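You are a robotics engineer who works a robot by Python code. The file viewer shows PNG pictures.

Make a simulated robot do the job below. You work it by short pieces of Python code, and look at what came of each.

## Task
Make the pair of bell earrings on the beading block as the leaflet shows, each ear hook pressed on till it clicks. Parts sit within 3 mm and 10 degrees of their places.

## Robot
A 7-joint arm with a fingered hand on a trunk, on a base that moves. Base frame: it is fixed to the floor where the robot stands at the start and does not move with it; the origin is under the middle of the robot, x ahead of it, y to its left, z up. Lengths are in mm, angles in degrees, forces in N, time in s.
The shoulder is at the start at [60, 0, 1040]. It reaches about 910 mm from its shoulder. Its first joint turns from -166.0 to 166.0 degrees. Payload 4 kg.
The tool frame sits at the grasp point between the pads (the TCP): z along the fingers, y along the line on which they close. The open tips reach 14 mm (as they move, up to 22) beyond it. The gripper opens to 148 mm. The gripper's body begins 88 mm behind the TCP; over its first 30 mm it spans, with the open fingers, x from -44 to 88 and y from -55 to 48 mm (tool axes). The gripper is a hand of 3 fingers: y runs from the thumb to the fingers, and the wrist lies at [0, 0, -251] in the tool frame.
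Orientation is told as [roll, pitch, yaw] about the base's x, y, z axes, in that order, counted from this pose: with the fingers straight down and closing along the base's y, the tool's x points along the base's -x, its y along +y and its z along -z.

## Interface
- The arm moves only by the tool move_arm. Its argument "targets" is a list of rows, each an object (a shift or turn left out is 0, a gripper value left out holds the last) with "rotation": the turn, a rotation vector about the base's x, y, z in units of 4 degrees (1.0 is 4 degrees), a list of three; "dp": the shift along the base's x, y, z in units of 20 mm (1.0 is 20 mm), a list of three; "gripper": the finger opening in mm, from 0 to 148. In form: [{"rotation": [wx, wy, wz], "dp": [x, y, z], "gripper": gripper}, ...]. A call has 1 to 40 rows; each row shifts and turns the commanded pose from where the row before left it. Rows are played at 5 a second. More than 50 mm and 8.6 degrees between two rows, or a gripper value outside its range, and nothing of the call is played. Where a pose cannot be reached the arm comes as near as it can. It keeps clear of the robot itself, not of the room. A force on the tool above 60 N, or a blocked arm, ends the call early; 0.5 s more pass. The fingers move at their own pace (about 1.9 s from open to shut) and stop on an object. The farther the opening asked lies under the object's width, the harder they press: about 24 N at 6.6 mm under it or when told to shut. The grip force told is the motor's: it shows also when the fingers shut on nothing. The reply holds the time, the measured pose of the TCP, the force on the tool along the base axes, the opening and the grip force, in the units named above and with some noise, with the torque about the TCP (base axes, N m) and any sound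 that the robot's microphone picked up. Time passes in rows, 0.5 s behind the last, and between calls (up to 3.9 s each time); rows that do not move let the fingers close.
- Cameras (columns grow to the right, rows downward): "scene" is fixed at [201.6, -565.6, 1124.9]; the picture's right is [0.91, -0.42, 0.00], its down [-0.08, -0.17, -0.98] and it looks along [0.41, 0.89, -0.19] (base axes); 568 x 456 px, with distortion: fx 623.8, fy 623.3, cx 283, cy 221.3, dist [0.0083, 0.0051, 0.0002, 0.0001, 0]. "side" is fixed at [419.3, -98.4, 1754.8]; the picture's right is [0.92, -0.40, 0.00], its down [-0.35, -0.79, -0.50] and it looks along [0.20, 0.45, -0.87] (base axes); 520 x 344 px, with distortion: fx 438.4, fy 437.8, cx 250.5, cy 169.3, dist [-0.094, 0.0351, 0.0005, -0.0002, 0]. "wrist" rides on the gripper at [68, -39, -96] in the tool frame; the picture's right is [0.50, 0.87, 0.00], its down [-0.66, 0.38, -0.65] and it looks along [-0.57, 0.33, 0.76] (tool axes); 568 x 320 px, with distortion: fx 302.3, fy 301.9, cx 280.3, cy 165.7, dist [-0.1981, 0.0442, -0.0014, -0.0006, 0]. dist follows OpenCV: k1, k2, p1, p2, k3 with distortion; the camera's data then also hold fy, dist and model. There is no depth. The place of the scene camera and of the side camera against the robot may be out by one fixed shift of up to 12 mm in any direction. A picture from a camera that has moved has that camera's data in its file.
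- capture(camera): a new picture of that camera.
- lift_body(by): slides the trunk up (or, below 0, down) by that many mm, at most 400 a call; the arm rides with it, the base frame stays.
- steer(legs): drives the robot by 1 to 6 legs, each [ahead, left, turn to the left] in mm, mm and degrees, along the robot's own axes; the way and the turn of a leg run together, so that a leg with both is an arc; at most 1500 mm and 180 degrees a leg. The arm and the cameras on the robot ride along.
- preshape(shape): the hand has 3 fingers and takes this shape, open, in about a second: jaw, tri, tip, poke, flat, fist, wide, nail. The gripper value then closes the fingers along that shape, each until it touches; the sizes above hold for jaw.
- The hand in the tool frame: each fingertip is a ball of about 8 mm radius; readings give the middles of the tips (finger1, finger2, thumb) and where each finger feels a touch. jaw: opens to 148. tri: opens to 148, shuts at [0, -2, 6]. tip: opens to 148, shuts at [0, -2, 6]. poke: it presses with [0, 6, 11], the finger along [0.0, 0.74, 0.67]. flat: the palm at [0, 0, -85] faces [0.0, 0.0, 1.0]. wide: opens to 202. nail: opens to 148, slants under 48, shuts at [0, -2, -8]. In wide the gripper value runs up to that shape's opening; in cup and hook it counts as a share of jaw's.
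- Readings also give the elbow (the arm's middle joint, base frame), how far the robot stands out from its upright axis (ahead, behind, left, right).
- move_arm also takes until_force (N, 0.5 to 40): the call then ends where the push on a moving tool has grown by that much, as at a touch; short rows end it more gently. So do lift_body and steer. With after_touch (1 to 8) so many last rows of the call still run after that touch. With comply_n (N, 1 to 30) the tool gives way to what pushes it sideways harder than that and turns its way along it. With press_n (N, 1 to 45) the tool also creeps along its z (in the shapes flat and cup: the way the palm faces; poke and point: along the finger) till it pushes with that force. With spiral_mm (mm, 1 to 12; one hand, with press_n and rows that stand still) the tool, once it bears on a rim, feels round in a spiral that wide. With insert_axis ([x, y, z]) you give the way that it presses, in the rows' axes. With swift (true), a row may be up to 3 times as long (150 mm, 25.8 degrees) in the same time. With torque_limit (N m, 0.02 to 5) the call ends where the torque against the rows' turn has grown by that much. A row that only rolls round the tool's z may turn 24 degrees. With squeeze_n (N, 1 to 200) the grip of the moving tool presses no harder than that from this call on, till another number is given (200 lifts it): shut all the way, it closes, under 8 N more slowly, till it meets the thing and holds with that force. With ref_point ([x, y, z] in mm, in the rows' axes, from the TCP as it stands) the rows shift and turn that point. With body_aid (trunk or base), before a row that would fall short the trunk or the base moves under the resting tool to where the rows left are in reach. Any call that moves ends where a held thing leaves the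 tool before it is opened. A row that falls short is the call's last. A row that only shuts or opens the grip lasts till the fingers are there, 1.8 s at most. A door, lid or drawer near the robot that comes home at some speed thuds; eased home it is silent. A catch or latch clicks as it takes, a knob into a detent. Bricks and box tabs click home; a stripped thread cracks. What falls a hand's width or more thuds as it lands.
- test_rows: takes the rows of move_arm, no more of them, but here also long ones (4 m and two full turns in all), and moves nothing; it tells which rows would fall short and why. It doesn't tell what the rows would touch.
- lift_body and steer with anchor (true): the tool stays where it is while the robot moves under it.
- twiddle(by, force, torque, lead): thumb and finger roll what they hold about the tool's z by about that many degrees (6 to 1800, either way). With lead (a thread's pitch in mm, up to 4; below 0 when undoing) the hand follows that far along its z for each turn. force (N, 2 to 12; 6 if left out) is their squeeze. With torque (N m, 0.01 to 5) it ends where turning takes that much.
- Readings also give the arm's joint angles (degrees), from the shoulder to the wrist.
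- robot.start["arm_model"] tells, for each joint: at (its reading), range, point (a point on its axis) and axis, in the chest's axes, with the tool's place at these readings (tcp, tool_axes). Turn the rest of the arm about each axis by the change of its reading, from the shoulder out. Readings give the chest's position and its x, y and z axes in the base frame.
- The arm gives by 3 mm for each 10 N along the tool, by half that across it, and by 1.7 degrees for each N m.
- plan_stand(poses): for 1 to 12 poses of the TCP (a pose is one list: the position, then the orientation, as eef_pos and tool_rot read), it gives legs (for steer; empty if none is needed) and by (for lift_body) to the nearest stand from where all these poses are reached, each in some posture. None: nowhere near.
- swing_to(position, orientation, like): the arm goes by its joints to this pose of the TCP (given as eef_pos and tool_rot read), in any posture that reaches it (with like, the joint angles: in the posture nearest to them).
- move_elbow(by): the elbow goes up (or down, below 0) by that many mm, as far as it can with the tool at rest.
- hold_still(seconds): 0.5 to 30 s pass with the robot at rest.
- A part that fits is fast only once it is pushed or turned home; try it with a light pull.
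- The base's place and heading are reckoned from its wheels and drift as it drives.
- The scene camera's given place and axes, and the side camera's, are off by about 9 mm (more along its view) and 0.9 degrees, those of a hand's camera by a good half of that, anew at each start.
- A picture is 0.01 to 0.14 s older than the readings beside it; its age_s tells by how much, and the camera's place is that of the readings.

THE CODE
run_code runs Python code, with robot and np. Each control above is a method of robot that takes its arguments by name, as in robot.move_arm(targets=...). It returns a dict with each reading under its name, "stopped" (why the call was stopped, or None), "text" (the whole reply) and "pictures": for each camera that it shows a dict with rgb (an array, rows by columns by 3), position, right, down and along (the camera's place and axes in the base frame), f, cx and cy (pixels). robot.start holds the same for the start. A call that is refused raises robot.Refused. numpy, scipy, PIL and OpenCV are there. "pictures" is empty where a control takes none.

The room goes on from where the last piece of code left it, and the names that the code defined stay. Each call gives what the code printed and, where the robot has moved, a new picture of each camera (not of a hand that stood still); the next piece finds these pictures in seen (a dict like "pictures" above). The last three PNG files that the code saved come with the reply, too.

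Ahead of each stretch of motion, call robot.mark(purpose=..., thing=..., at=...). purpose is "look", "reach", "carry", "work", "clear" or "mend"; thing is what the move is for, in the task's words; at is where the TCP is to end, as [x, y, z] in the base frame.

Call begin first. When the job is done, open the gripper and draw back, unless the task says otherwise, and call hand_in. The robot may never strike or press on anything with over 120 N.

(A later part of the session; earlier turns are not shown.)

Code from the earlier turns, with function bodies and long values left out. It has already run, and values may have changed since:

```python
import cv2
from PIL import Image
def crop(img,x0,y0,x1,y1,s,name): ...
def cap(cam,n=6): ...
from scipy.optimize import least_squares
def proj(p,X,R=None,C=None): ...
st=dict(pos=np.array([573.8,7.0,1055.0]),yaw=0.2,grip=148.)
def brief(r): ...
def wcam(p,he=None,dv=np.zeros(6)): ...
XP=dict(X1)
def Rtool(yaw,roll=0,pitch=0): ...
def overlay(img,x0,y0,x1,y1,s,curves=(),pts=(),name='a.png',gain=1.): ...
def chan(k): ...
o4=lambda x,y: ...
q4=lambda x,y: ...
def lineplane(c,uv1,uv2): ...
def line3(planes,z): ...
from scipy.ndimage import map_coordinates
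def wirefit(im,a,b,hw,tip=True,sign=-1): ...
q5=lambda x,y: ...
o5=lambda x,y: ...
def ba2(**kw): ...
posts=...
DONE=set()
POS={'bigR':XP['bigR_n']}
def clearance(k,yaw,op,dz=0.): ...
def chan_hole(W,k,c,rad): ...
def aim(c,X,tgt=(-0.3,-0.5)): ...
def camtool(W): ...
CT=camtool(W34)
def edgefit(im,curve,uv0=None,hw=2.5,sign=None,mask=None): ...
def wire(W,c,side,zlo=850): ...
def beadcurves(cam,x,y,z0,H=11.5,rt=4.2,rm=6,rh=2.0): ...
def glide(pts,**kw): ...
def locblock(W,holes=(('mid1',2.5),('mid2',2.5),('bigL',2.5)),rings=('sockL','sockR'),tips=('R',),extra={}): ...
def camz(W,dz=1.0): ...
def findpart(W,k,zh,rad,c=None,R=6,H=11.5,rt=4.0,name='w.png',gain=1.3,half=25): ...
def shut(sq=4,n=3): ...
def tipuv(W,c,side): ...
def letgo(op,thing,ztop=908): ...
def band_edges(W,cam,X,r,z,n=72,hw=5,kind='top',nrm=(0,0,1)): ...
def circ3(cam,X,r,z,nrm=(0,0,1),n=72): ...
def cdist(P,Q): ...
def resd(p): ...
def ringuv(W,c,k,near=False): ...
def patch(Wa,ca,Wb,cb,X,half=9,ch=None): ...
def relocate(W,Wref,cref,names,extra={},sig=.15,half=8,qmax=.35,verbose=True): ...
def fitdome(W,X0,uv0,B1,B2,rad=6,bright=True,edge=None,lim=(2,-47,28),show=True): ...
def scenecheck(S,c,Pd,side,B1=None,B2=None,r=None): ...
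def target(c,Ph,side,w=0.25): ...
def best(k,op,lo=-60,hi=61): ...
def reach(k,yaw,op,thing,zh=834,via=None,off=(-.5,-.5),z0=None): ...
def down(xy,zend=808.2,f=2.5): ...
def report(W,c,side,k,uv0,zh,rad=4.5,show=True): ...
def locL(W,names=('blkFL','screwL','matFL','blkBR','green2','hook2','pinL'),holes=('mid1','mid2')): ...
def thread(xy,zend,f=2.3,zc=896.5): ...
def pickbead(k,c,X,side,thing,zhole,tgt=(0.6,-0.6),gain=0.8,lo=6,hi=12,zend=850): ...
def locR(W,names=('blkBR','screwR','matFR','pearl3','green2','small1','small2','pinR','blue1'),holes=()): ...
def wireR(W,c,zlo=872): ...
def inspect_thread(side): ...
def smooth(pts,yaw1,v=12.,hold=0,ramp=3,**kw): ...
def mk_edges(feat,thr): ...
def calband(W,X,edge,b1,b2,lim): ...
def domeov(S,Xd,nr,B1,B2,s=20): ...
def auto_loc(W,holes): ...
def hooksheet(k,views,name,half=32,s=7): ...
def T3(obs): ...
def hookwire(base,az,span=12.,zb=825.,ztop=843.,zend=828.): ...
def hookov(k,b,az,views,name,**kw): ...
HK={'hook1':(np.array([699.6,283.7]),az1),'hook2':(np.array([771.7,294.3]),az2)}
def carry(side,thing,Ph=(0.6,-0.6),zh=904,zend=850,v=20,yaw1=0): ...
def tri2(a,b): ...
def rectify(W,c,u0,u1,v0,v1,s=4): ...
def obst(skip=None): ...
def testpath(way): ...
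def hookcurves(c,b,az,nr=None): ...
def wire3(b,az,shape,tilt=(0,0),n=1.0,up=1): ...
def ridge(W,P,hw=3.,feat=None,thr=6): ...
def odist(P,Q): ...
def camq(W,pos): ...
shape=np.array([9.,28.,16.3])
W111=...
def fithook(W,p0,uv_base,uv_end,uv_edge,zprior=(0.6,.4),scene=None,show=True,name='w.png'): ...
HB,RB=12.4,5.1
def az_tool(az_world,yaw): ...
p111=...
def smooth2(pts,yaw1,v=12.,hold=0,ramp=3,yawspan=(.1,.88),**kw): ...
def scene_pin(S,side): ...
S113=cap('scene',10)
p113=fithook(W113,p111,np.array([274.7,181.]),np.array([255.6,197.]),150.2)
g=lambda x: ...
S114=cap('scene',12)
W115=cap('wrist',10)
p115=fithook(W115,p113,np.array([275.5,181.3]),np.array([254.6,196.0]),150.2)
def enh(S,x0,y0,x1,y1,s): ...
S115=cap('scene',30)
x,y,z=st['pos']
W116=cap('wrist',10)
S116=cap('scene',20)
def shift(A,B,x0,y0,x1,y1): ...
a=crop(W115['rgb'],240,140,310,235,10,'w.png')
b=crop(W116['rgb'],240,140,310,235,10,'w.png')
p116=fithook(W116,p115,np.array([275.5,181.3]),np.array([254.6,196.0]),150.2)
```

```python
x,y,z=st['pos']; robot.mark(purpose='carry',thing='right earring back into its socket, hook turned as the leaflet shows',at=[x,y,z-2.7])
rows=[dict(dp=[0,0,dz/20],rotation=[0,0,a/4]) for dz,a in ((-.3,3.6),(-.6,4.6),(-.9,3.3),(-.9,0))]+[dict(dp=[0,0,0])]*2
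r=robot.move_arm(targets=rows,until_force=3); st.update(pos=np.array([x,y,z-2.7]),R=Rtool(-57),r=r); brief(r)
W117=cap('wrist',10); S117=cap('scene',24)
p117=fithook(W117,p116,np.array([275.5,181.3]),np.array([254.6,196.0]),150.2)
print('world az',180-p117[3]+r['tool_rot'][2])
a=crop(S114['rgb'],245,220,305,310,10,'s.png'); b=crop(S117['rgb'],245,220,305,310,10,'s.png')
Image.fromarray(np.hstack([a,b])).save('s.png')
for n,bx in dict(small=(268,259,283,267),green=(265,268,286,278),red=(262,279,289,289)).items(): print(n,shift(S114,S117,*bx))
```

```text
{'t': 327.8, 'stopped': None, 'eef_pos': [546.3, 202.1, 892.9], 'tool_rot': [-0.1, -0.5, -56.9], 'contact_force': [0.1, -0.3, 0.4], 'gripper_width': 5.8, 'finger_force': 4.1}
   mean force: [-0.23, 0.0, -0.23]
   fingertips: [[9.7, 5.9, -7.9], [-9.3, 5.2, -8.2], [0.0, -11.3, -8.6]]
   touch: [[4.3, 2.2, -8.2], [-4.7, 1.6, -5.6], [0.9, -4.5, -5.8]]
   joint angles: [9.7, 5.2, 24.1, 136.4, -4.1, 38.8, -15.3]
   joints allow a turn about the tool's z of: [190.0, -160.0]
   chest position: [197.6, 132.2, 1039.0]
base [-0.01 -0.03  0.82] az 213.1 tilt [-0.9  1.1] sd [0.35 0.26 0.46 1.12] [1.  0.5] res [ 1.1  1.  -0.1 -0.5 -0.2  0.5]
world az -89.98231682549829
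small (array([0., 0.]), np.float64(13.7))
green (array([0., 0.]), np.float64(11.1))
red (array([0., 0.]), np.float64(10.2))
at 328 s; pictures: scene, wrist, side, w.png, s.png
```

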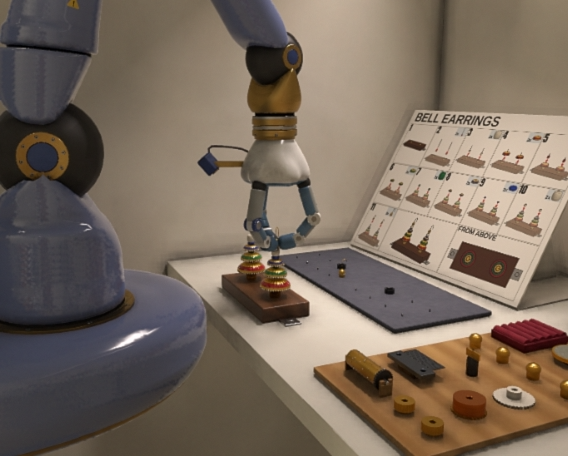

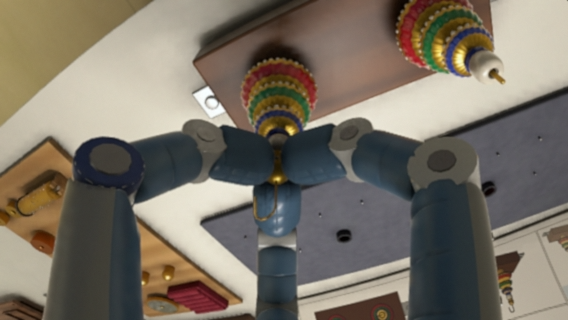

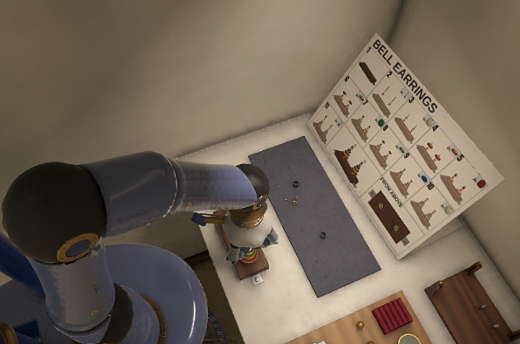

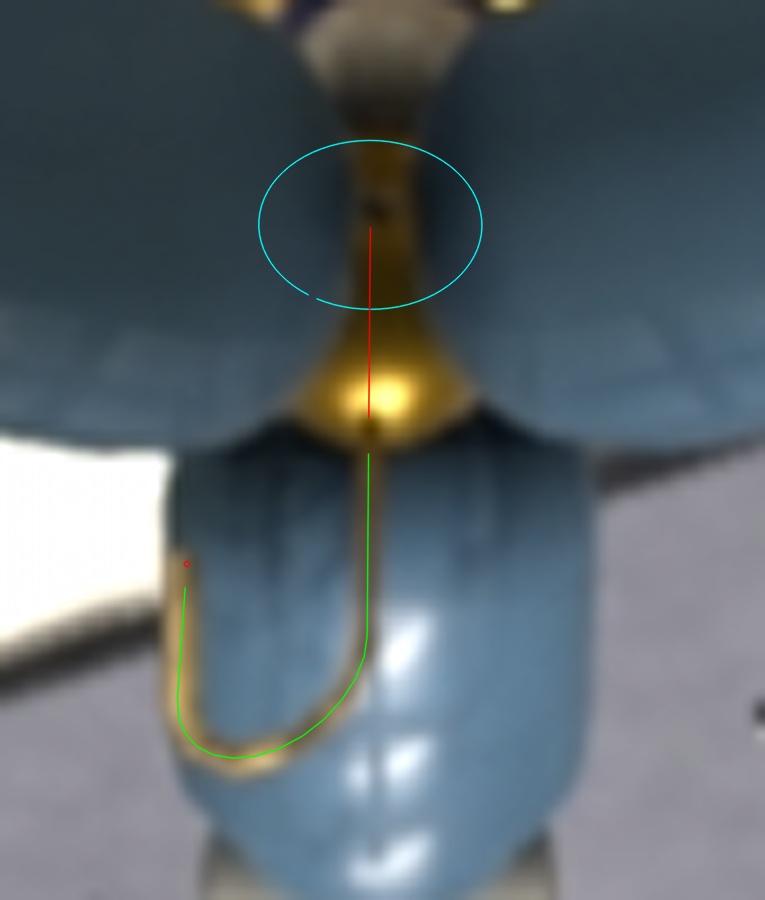

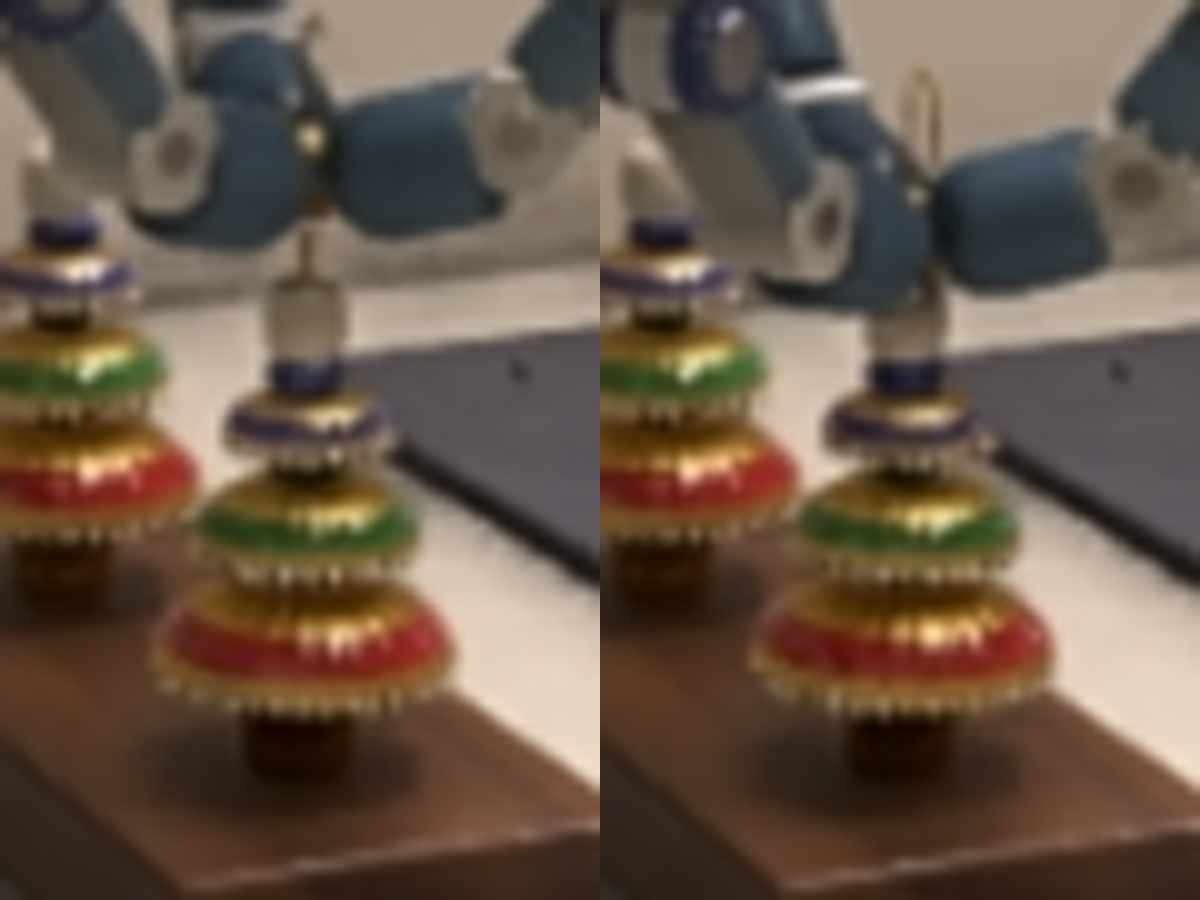

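```python
print({k:(np.round(v[0],1),v[1],v[2]) for k,v in obst().items() if np.linalg.norm(v[0]-HK['hook1'][0])<70})
print(POS.get('hook1'))
for op in (18,20,22):
    print(op,[(y,round(clearance('hook1',y,op)[0],1),clearance('hook1',y,op)[1]) for y in range(-20,75,5)])
```

```text
{'hook1': (array([699.6, 283.7]), 6.2, 11.0), 'pinL': (array([723.9, 327.2]), 7.2, 6.5), 'post5': (array([683.6, 296.5]), 1.2, 4.5), 'post6': (array([683.1, 335.8]), 1.2, 4.5), 'w0hook1': (array([699.6, 283.7]), 0.7, 28.0), 'w1hook1': (array([704., 283.]), 0.7, 28.0), 'w2hook1': (array([708.5, 282.3]), 0.7, 28.0)}
[699.6 283.7 814. ]
18 [(-20, np.float64(-4.1), 'post5'), (-15, np.float64(-4.8), 'post5'), (-10, np.float64(-5.1), 'post5'), (-5, np.float64(-5.0), 'post5'), (0, np.float64(-4.5), 'post5'), (5, np.float64(-3.7), 'post5'), (10, np.float64(-2.6), 'post5'), (15, np.float64(-1.4), 'post5'), (20, np.float64(-0.1), 'post5'), (25, np.float64(1.0), 'pinL'), (30, np.float64(0.6), 'pinL'), (35, np.float64(0.8), 'pinL'), (40, np.float64(1.6), 'w2hook1'), (45, np.float64(0.9), 'w2hook1'), (50, np.float64(0.2), 'w2hook1'), (55, np.float64(-0.5), 'w2hook1'), (60, np.float64(-1.0), 'w2hook1'), (65, np.float64(-1.5), 'w2hook1'), (70, np.float64(-1.9), 'w2hook1')]
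20 [(-20, np.float64(-4.5), 'post5'), (-15, np.float64(-5.2), 'post5'), (-10, np.float64(-5.5), 'post5'), (-5, np.float64(-5.4), 'post5'), (0, np.float64(-4.9), 'post5'), (5, np.float64(-4.0), 'post5'), (10, np.float64(-2.8), 'post5'), (15, np.float64(-1.5), 'post5'), (20, np.float64(-0.1), 'post5'), (25, np.float64(0.6), 'pinL'), (30, np.float64(0.2), 'pinL'), (35, np.float64(0.4), 'pinL'), (40, np.float64(1.2), 'pinL'), (45, np.float64(1.8), 'w2hook1'), (50, np.float64(1.1), 'w2hook1'), (55, np.float64(0.5), 'w2hook1'), (60, np.float64(-0.1), 'w2hook1'), (65, np.float64(-0.5), 'w2hook1'), (70, np.float64(-0.9), 'w2hook1')]
22 [(-20, np.float64(-4.7), 'post5'), (-15, np.float64(-5.4), 'post5'), (-10, np.float64(-5.7), 'post5'), (-5, np.float64(-5.6), 'post5'), (0, np.float64(-5.2), 'post5'), (5, np.float64(-4.2), 'post5'), (10, np.float64(-2.9), 'post5'), (15, np.float64(-1.5), 'post5'), (20, np.float64(-0.0), 'post5'), (25, np.float64(0.2), 'pinL'), (30, np.float64(-0.1), 'pinL'), (35, np.float64(0.1), 'pinL'), (40, np.float64(0.8), 'pinL'), (45, np.float64(2.3), 'pinL'), (50, np.float64(2.0), 'w2hook1'), (55, np.float64(1.4), 'w2hook1'), (60, np.float64(0.9), 'w2hook1'), (65, np.float64(0.4), 'w2hook1'), (70, np.float64(0.1), 'w2hook1')]
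at 328 s; pictures: none, as the robot has not moved
```

```python
x,y,z=st['pos']; hx,hy=699.4,283.3
pts=[(x,y,912),(x,y,930),(x+2,y+1,946),(600,230,935),(670,268,895),(hx-1,hy-.5,872),(hx,hy,852),(hx,hy,836)]
Q,Y=smooth(pts,24,v=16,dry=True)
n=len(Q)-1; i=np.arange(n)+.5; a_,b_=.24*n,.84*n; w=np.clip(np.minimum(i-a_,b_-i)/3.5,0,1); dY=w/w.sum()*81
print(np.c_[Q,-57+np.r_[0,np.cumsum(dY)]].round(1),np.abs(dY).max())
```

```text
[[546.  200.8 893.2 -57. ]
 [546.  200.8 897.1 -57. ]
 [546.  200.8 904.9 -57. ]
 [546.1 200.8 916.6 -57. ]
 [546.6 201.1 932.2 -57. ]
 [556.  206.2 941.5 -57. ]
 [569.7 213.6 940.5 -55.1]
 [583.2 220.9 937.3 -50.5]
 [596.3 228.  932.8 -43.1]
 [609.2 235.  927.5 -33.6]
 [621.9 241.9 921.4 -24.1]
 [634.4 248.6 914.8 -14.6]
 [646.7 255.3 907.9  -5.1]
 [658.8 261.8 900.5   4.4]
 [670.8 268.2 892.8  13.4]
 [682.3 274.4 884.1  19.7]
 [692.3 279.6 873.4  23.2]
 [698.  282.6 859.3  24. ]
 [699.2 283.2 847.7  24. ]
 [699.4 283.3 839.9  24. ]
 [699.4 283.3 836.   24. ]] 9.513422818791943
at 328 s; pictures: none, as the robot has not moved
```

```python
letgo(20,'right ear hook',ztop=935)
robot.mark(purpose='reach',thing='second ear hook',at=[hx,hy,808.5])
r=smooth2(pts,24,v=15,hold=1,yawspan=(.21,.9))
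W118=cap('wrist',8); S118=cap('scene',20)
crop(W118['rgb'],200,70,360,230,6,'w.png'); crop(S118['rgb'],235,215,305,310,10,'s.png')
```

```text
open 18.5 [0.1, 0.0, 0.4] []
cmd [699.4 283.3 836. ] 21 rows 7.4
{'t': 333.5, 'stopped': None, 'eef_pos': [699.6, 282.9, 834.1], 'tool_rot': [0.0, -0.3, 23.7], 'contact_force': [0.4, 0.0, 0.7], 'gripper_width': 19.2, 'finger_force': 0.0}
   fingertips: [[15.1, 8.5, -7.8], [-15.8, 9.6, -8.4], [-0.3, -16.4, -8.3]]
   joint angles: [4.7, 37.9, 31.0, 103.2, -26.3, 45.9, -74.1]
   joints allow a turn about the tool's z of: [310.0, -120.0]
   chest position: [197.8, 132.3, 1038.9]
at 334 s; pictures: scene, wrist, side, w.png, s.png
```

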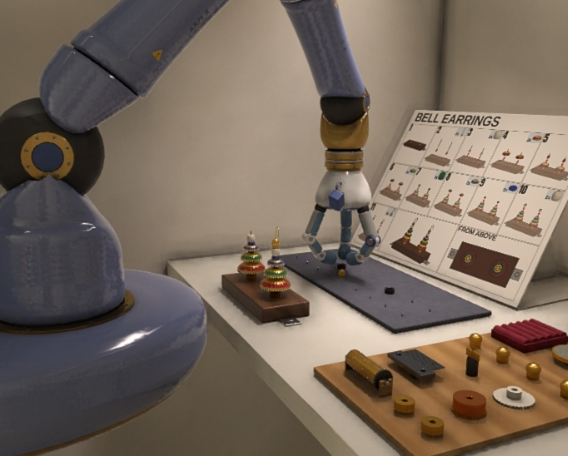

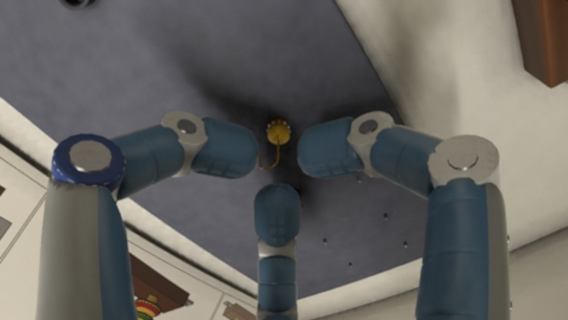

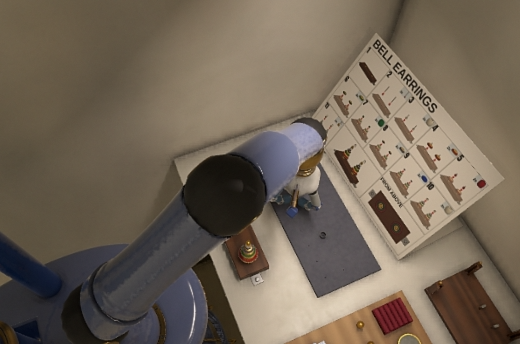

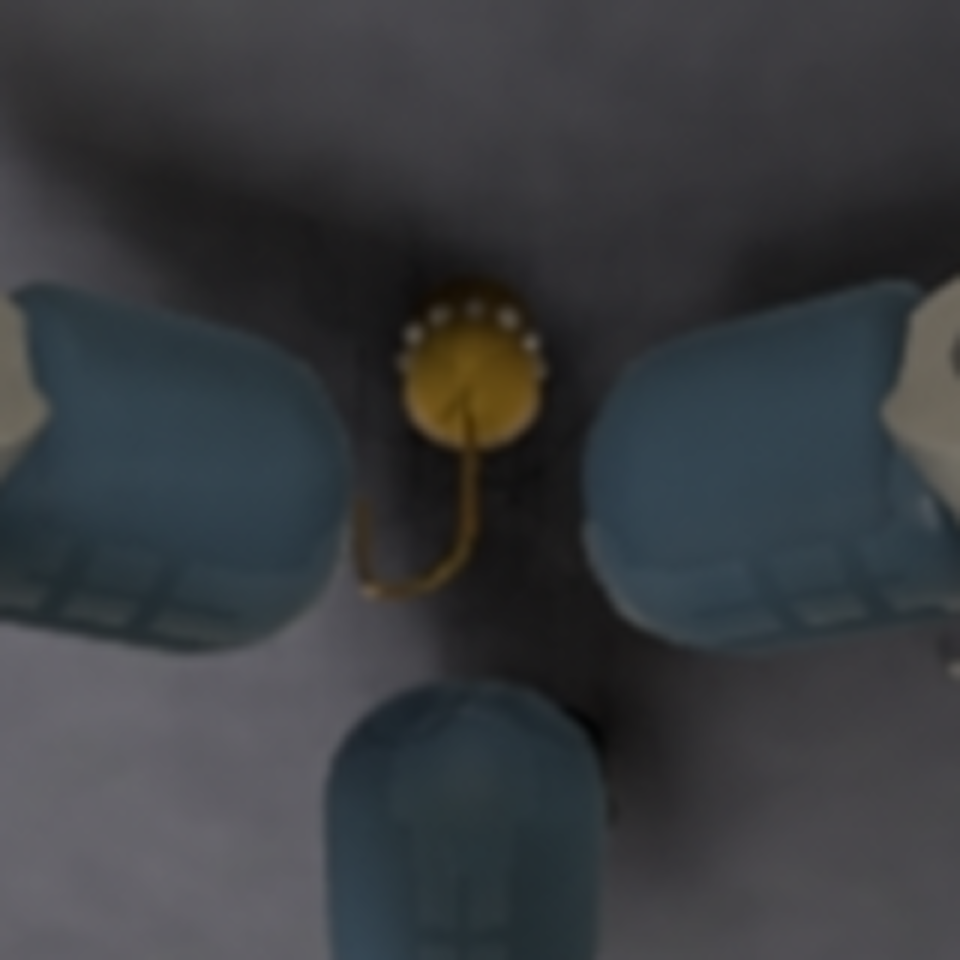

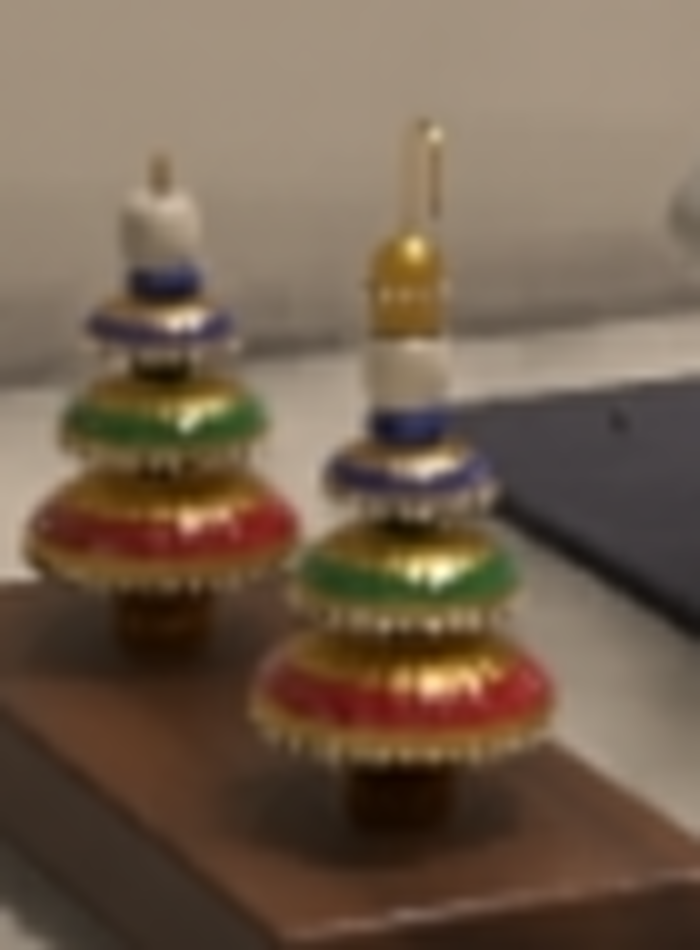

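```python
st['pos'][2]=834.2; DONE.add('hook2') if isinstance(DONE,set) else DONE.append('hook2')
p118=fithook(W118,[0,0,26.5,214,0,0],np.array([277.6,134.8]),np.array([259.8,152.3]),115.7,zprior=(26.5,.6),show=False,scene=lambda p,P,e,ax:p[4:6]/.01)
P,e=wire3(p118[:3],p118[3],shape,p118[4:6],1.,up=-1)
overlay(W118['rgb'],240,105,315,180,12,name='w.png',gain=1.8,curves=[(proj(CT,P),(0,255,0)),(circ3(CT,p118[:3],RB,0,np.array([0,0,-1.])),(0,255,255))],pts=[(proj(CT,e),(255,0,0))])
print('world offset',(st['R']@p118[:3]).round(2),'az',180-p118[3]+23.7)
crop(S118['rgb'],315,235,370,290,16,'s.png')
```

```text
base [ 0.54  0.2  26.93] az 213.1 tilt [0.3 1. ] sd [0.51 0.35 0.67 1.25] [0.6 0.6] res [ 1.   0.9  0.1  8.2 -0.9  0.7  0.4  1.8]
world offset [ -0.57  -0.04 -26.93] az -9.365741568251497
at 334 s; pictures: w.png, s.png
```

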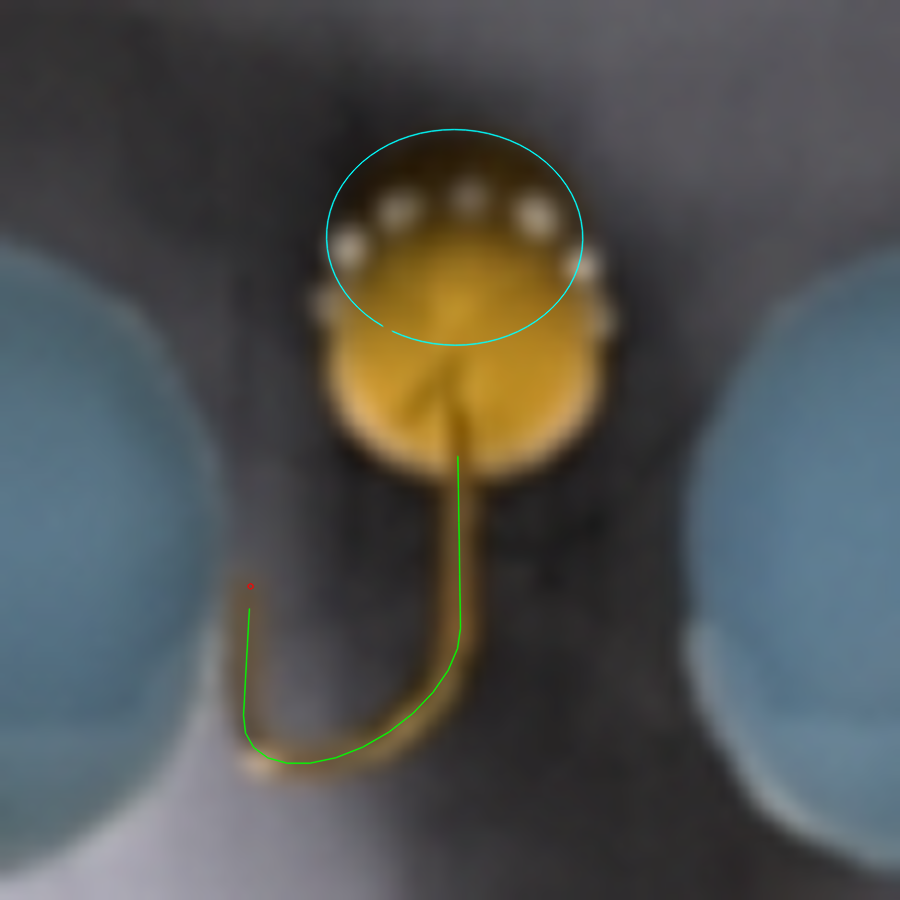

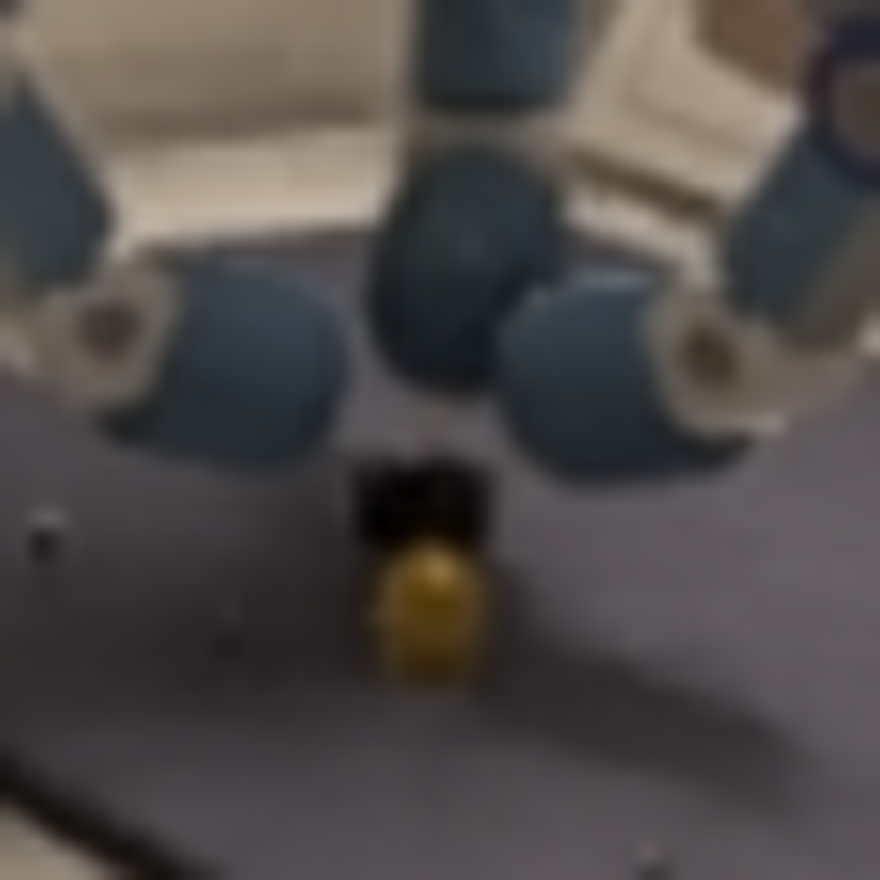

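```python
r=down((hx-.3,hy),zend=808.3,f=2.5)
print(r['stopped'])
if not r['stopped'] or r['eef_pos'][2]<809.6: r=shut(4)
W119=cap('wrist',8)
a=crop(W111['rgb'],240,140,310,235,10,'w.png'); b=crop(W119['rgb'],240,140,310,235,10,'w.png')
Image.fromarray(np.hstack([g(a),g(b)])).save('w.png')
```

```text
cmd [699.1 283.3 808.3]
{'t': 335.2, 'stopped': None, 'eef_pos': [700.1, 285.6, 809.7], 'tool_rot': [-0.1, -0.4, 23.7], 'contact_force': [-0.3, 0.1, -0.4], 'gripper_width': 19.2, 'finger_force': 0.1}
   fingertips: [[15.1, 8.5, -7.8], [-15.8, 9.6, -8.4], [-0.3, -16.4, -8.3]]
   joint angles: [3.4, 40.5, 29.3, 103.7, -28.1, 42.7, -72.7]
   joints allow a turn about the tool's z of: [310.0, -120.0]
   chest position: [197.8, 132.3, 1038.9]
None
{'t': 336.4, 'stopped': None, 'eef_pos': [700.0, 285.6, 809.8], 'tool_rot': [-0.1, -0.4, 23.7], 'contact_force': [0.3, -0.9, -0.4], 'gripper_width': 7.9, 'finger_force': 3.6}
   mean force: [0.09, -0.08, 0.17]
   fingertips: [[9.3, 4.4, -9.5], [-9.9, 5.6, -9.5], [-0.5, -11.4, -9.0]]
   touch: [[2.8, 2.4, -7.6], [-4.7, 2.6, -8.4], [0.2, -5.1, -8.1]]
   joint angles: [3.5, 40.5, 29.3, 103.7, -28.1, 42.7, -72.6]
   joints allow a turn about the tool's z of: [310.0, -120.0]
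   chest position: [197.7, 132.3, 1038.9]
at 336 s; pictures: scene, wrist, side, w.png
```

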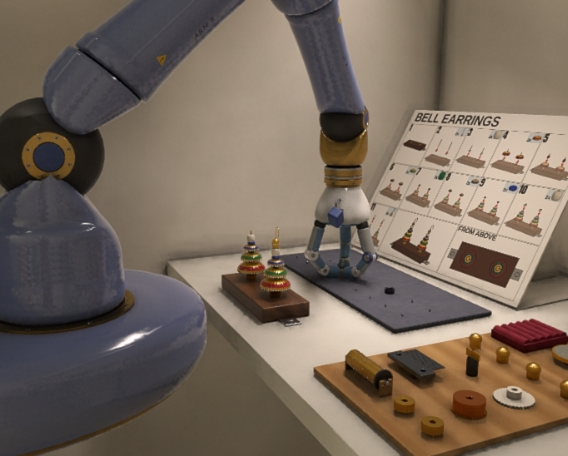

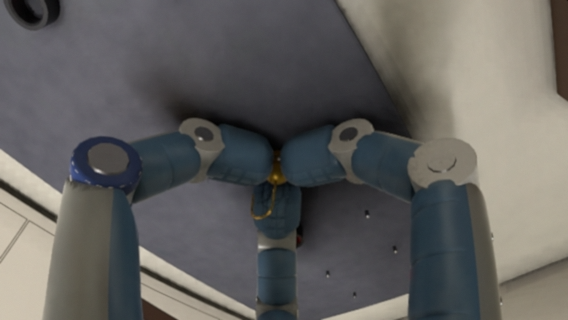

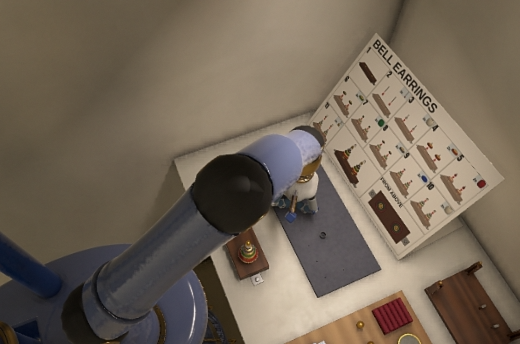

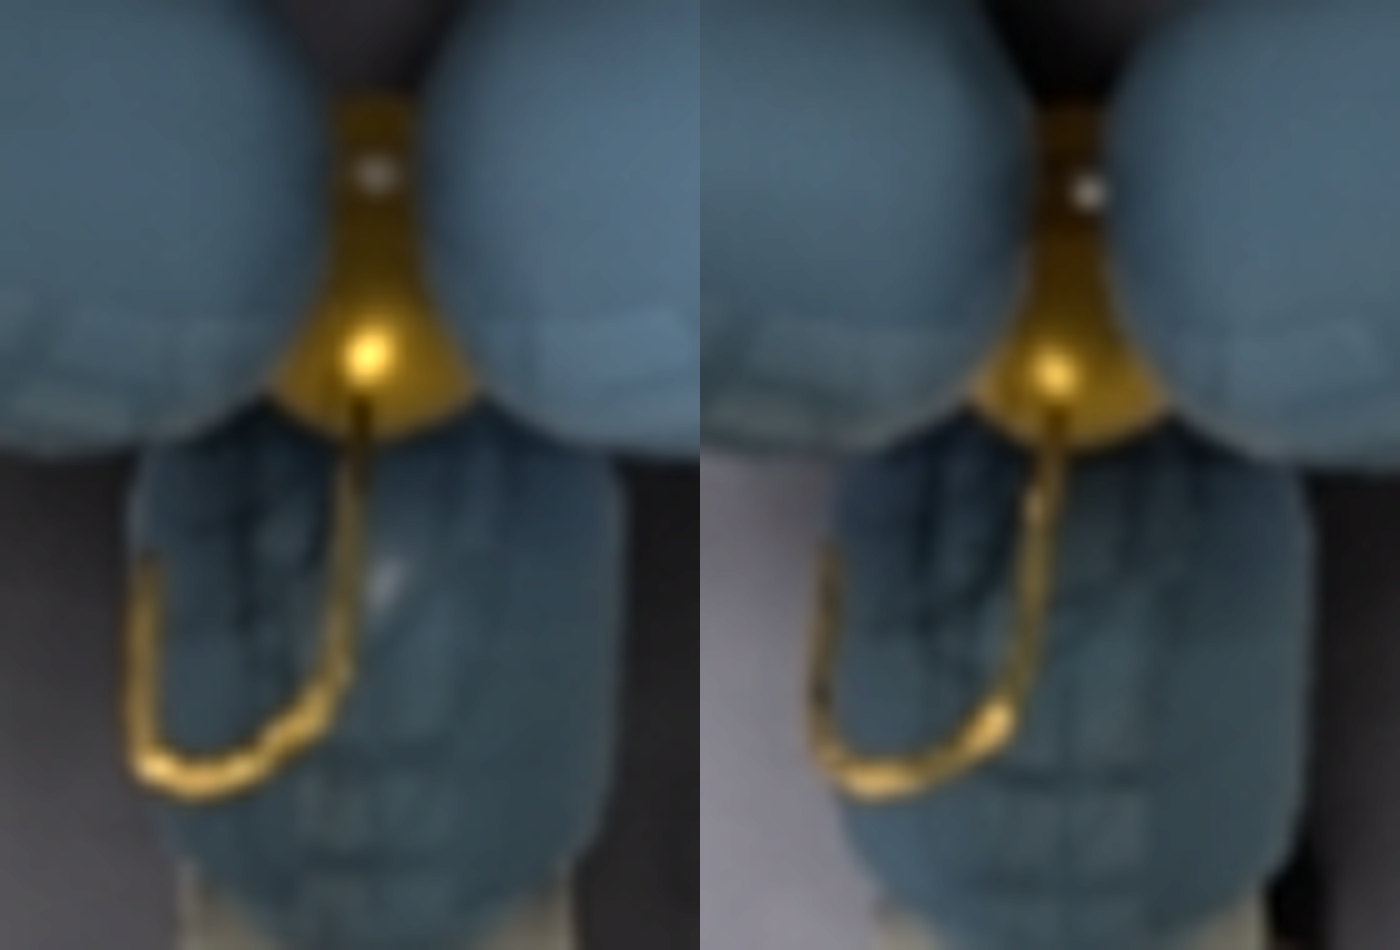

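```python
p119=fithook(W119,p111,np.array([275.0,180.5]),np.array([252.3,194.3]),149.7)
print('world az',180-p119[3]+23.7)
x,y,z=st['pos']
tx,ty=545.6,290.8
pts=[(x,y,818),(x,y,836),(x-6,y+.3,868),(650,286,912),(590,289,926),(tx+3,ty,922),(tx,ty,913),(tx,ty,904.5)]
Q,Y=smooth(pts,-57,v=13,dry=True); print(Q.round(1))
```

```text
base [0.59 0.32 0.84] az 216.0 tilt [-3.5 -2. ] sd [0.38 0.28 0.47 1.06] [1.1 0.5] res [ 1.7  0.6 -0.7  0.  -0.5  0.6]
world az -12.318521288741568
[[699.1 283.3 808.3]
 [699.1 283.3 811.4]
 [699.1 283.3 817.6]
 [698.8 283.3 826.8]
 [697.9 283.4 839.1]
 [695.5 283.5 851.2]
 [691.1 283.7 862.7]
 [684.7 284.1 873.2]
 [677.  284.5 882.8]
 [668.3 285.  891.6]
 [658.8 285.5 899.4]
 [648.6 286.  906.2]
 [637.6 286.6 911.8]
 [626.1 287.2 916.2]
 [614.2 287.8 919.5]
 [602.1 288.4 921.9]
 [589.9 289.  923.3]
 [577.6 289.5 923.7]
 [565.3 290.1 922.9]
 [553.4 290.6 919.8]
 [546.9 290.8 913.6]
 [545.7 290.8 907.6]
 [545.6 290.8 904.5]]
at 336 s; pictures: w.png
```

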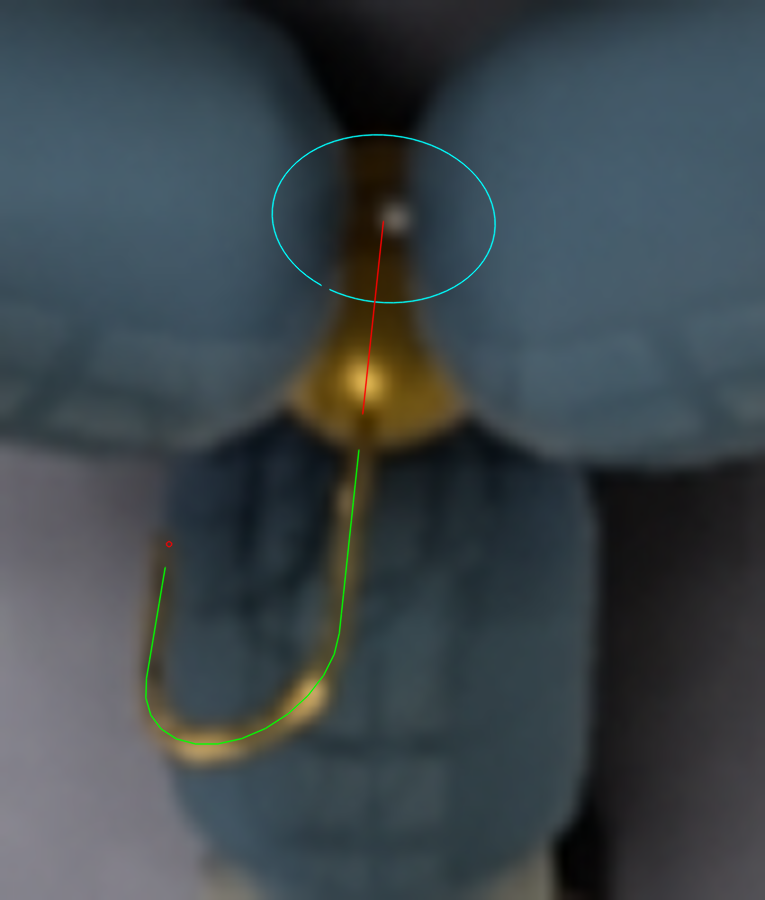

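```python
print(scene_pin(S118,'L'))
tx,ty=545.8,290.3
pts=[(x,y,818),(x,y,836),(x-6,y+.3,868),(650,286,912),(590,289,926),(tx+3,ty,922),(tx,ty,913),(tx,ty,903.5)]
robot.mark(purpose='carry',thing='ear hook onto the left pin',at=[tx,ty,891.5])
r=smooth2(pts,-56,v=13,hold=1,yawspan=(.14,.9))
W120=cap('wrist',10); S120=cap('scene',20)
a=crop(W120['rgb'],240,125,310,230,9,'w.png'); b=crop(S120['rgb'],235,200,270,245,21,'w.png')
Image.fromarray(np.hstack([g(a),b])).save('w.png')
```

```text
(np.float64(250.50833583914599), array([250.48 , 230.192]))
STOPPED stopped in row 11: the held thing left the tool; the commanded pose is now the measured one
cmd [664.5 285.1 896.4] 22 rows 6.0
{'t': 339.0, 'stopped': 'stopped in row 11: the held thing left the tool; the commanded pose is now the measured one', 'eef_pos': [664.5, 285.1, 896.4], 'tool_rot': [-0.1, -0.4, -4.1], 'contact_force': [0.0, 1.1, 0.8], 'gripper_width': 0.0, 'finger_force': 4.0}
   fingertips: [[7.5, 4.0, -7.4], [-7.7, 3.9, -7.0], [0.1, -7.7, -6.5]]
   joint angles: [2.7, 25.5, 28.7, 108.5, -16.1, 49.5, -51.6]
   joints allow a turn about the tool's z of: [290.0, -160.0]
   chest position: [197.8, 132.2, 1038.9]
   stopped in row 11: the held thing left the tool; the commanded pose is now the measured one
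at 339 s; pictures: scene, wrist, side, w.png
```

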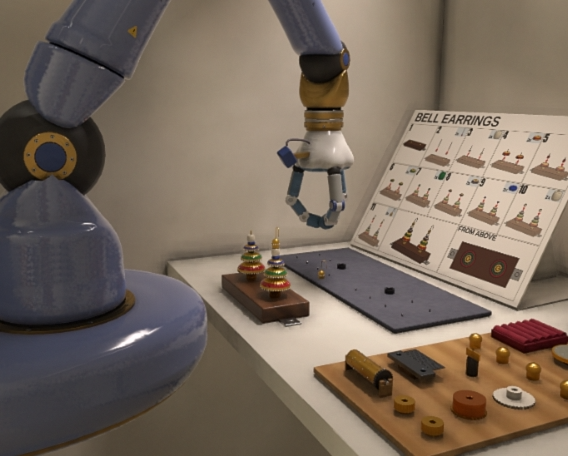

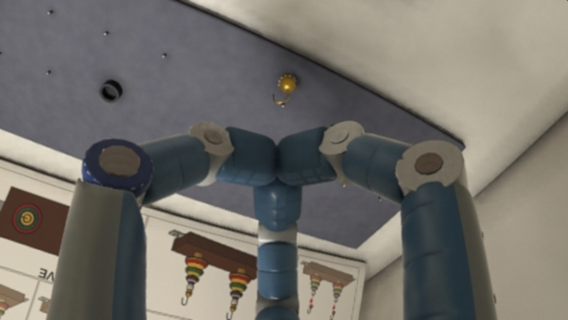

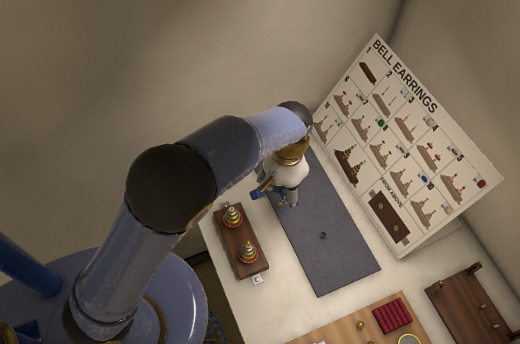

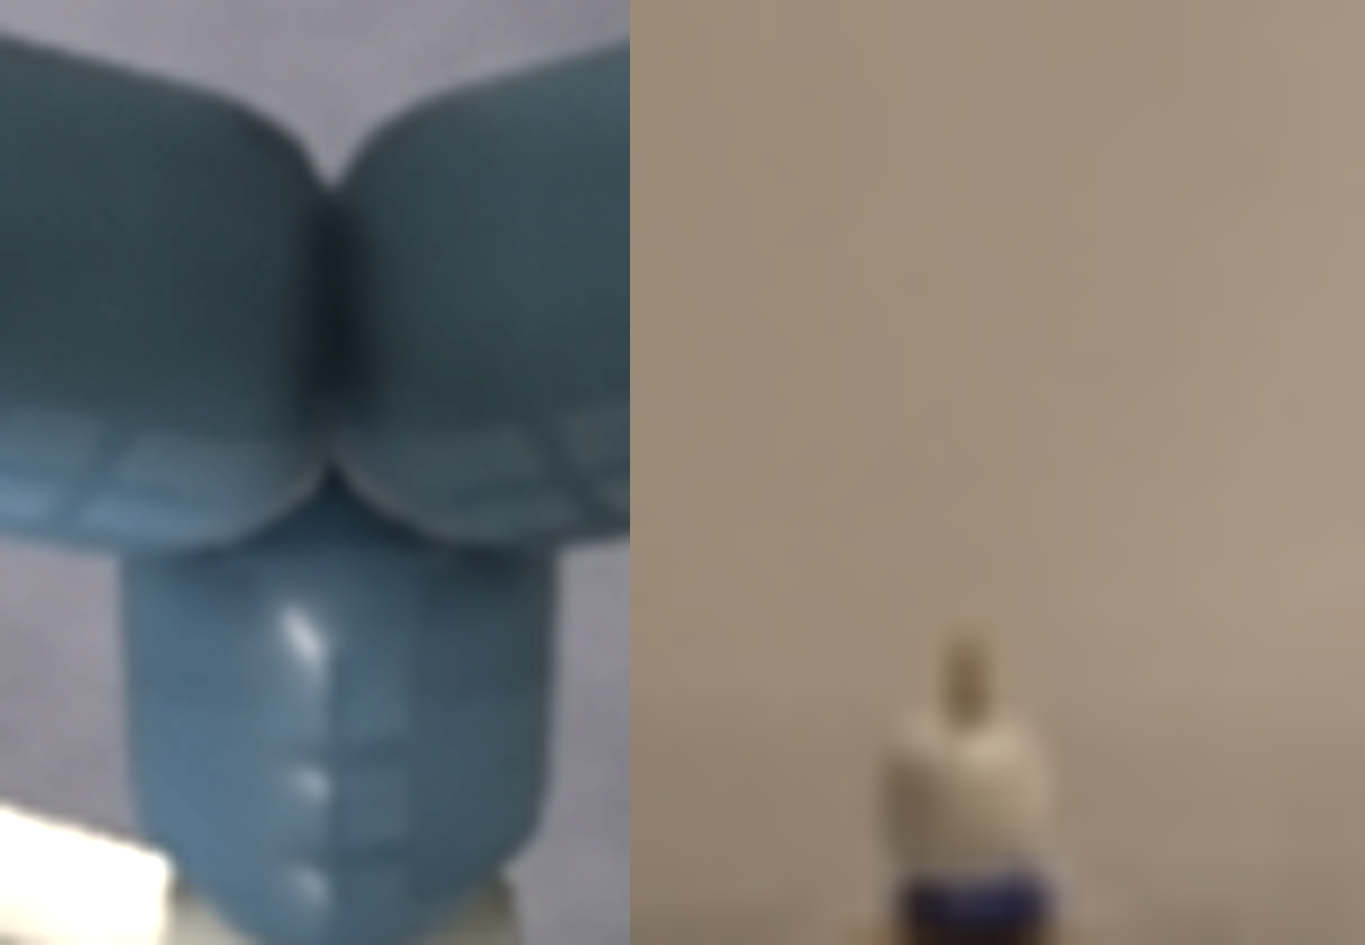

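```python
print(r['text'])
D120=cap('side',10)
crop(W120['rgb'],255,55,320,125,13,'w.png'); crop(S120['rgb'],300,245,350,292,19,'s.png')
```

```text
t: 339.0
eef_pos: [664.5, 285.1, 896.4]
tool_rot: [-0.1, -0.4, -4.1]
contact_force: [0.0, 1.1, 0.8]
wrist_torque: [0.01, 0.0, 0.04]
gripper_width: 0.0
finger_force: 4.0
shape: nail
fingertips: [[7.5, 4.0, -7.4], [-7.7, 3.9, -7.0], [0.1, -7.7, -6.5]]
joint angles: [2.7, 25.5, 28.7, 108.5, -16.1, 49.5, -51.6]
elbow: [432.2, 142.7, 1330.9]
joints allow a turn about the tool's z of: [290.0, -160.0]
trunk travel left (down, up): [-475.0, 115.0]
robot x, y, heading: [196.8, 133.8, 0.2]
stands out: [526.0, 339.0, 337.0, 320.0]
chest position: [197.8, 132.2, 1038.9]
chest axes: [[1.0, 0.0027, 0.0], [-0.0027, 1.0, -0.0001], [0.0, 0.0001, 1.0]]
stopped in row 11: the held thing left the tool; the commanded pose is now the measured one
at 339 s; pictures: w.png, s.png
```

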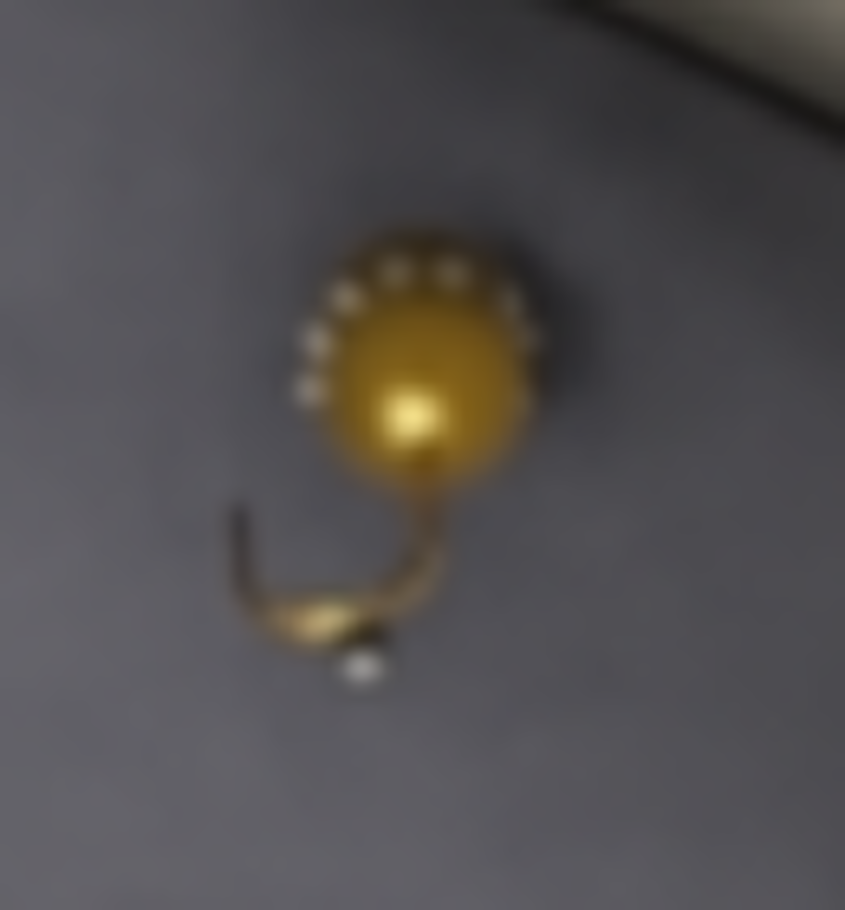

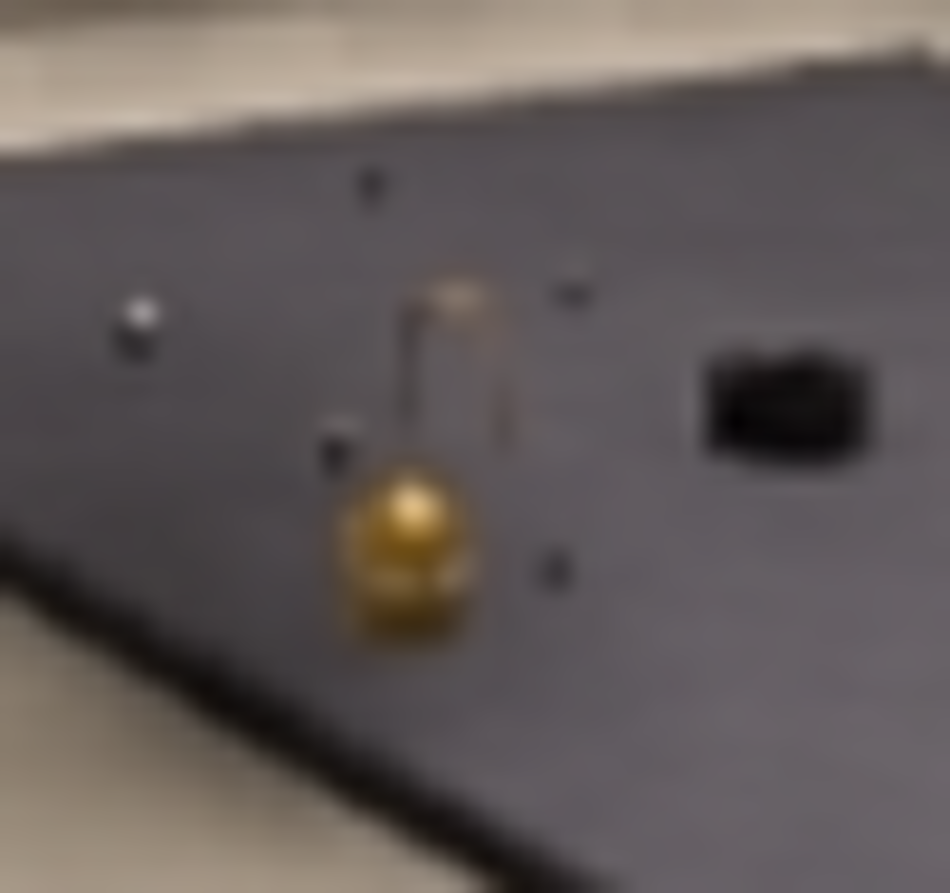

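```python
print(np.round(posts,1))
c=wcam(W120)
ov=[(proj(c,np.array([[p[0],p[1],813.3]]))[0],(255,0,0)) for p in posts]+[(proj(c,XP[k])[0],(0,255,0)) for k in ('matFL',)]
overlay(W120['rgb'],0,0,568,320,3,name='w.png',gain=1.3,pts=[(np.array([u]),col) for u,col in ov])
```

```text
[[682.6  93.3 812.5]
 [683.1 133.4 812.5]
 [726.8  93.1 812.5]
 [727.6 133.1 812.5]
 [682.5 211.3 812. ]
 [683.6 296.5 812. ]
 [683.1 335.8 812. ]
 [683.8 377.3 812. ]
 [726.8 374.  812. ]
 [726.5 412.9 812. ]]
at 339 s; pictures: w.png
```

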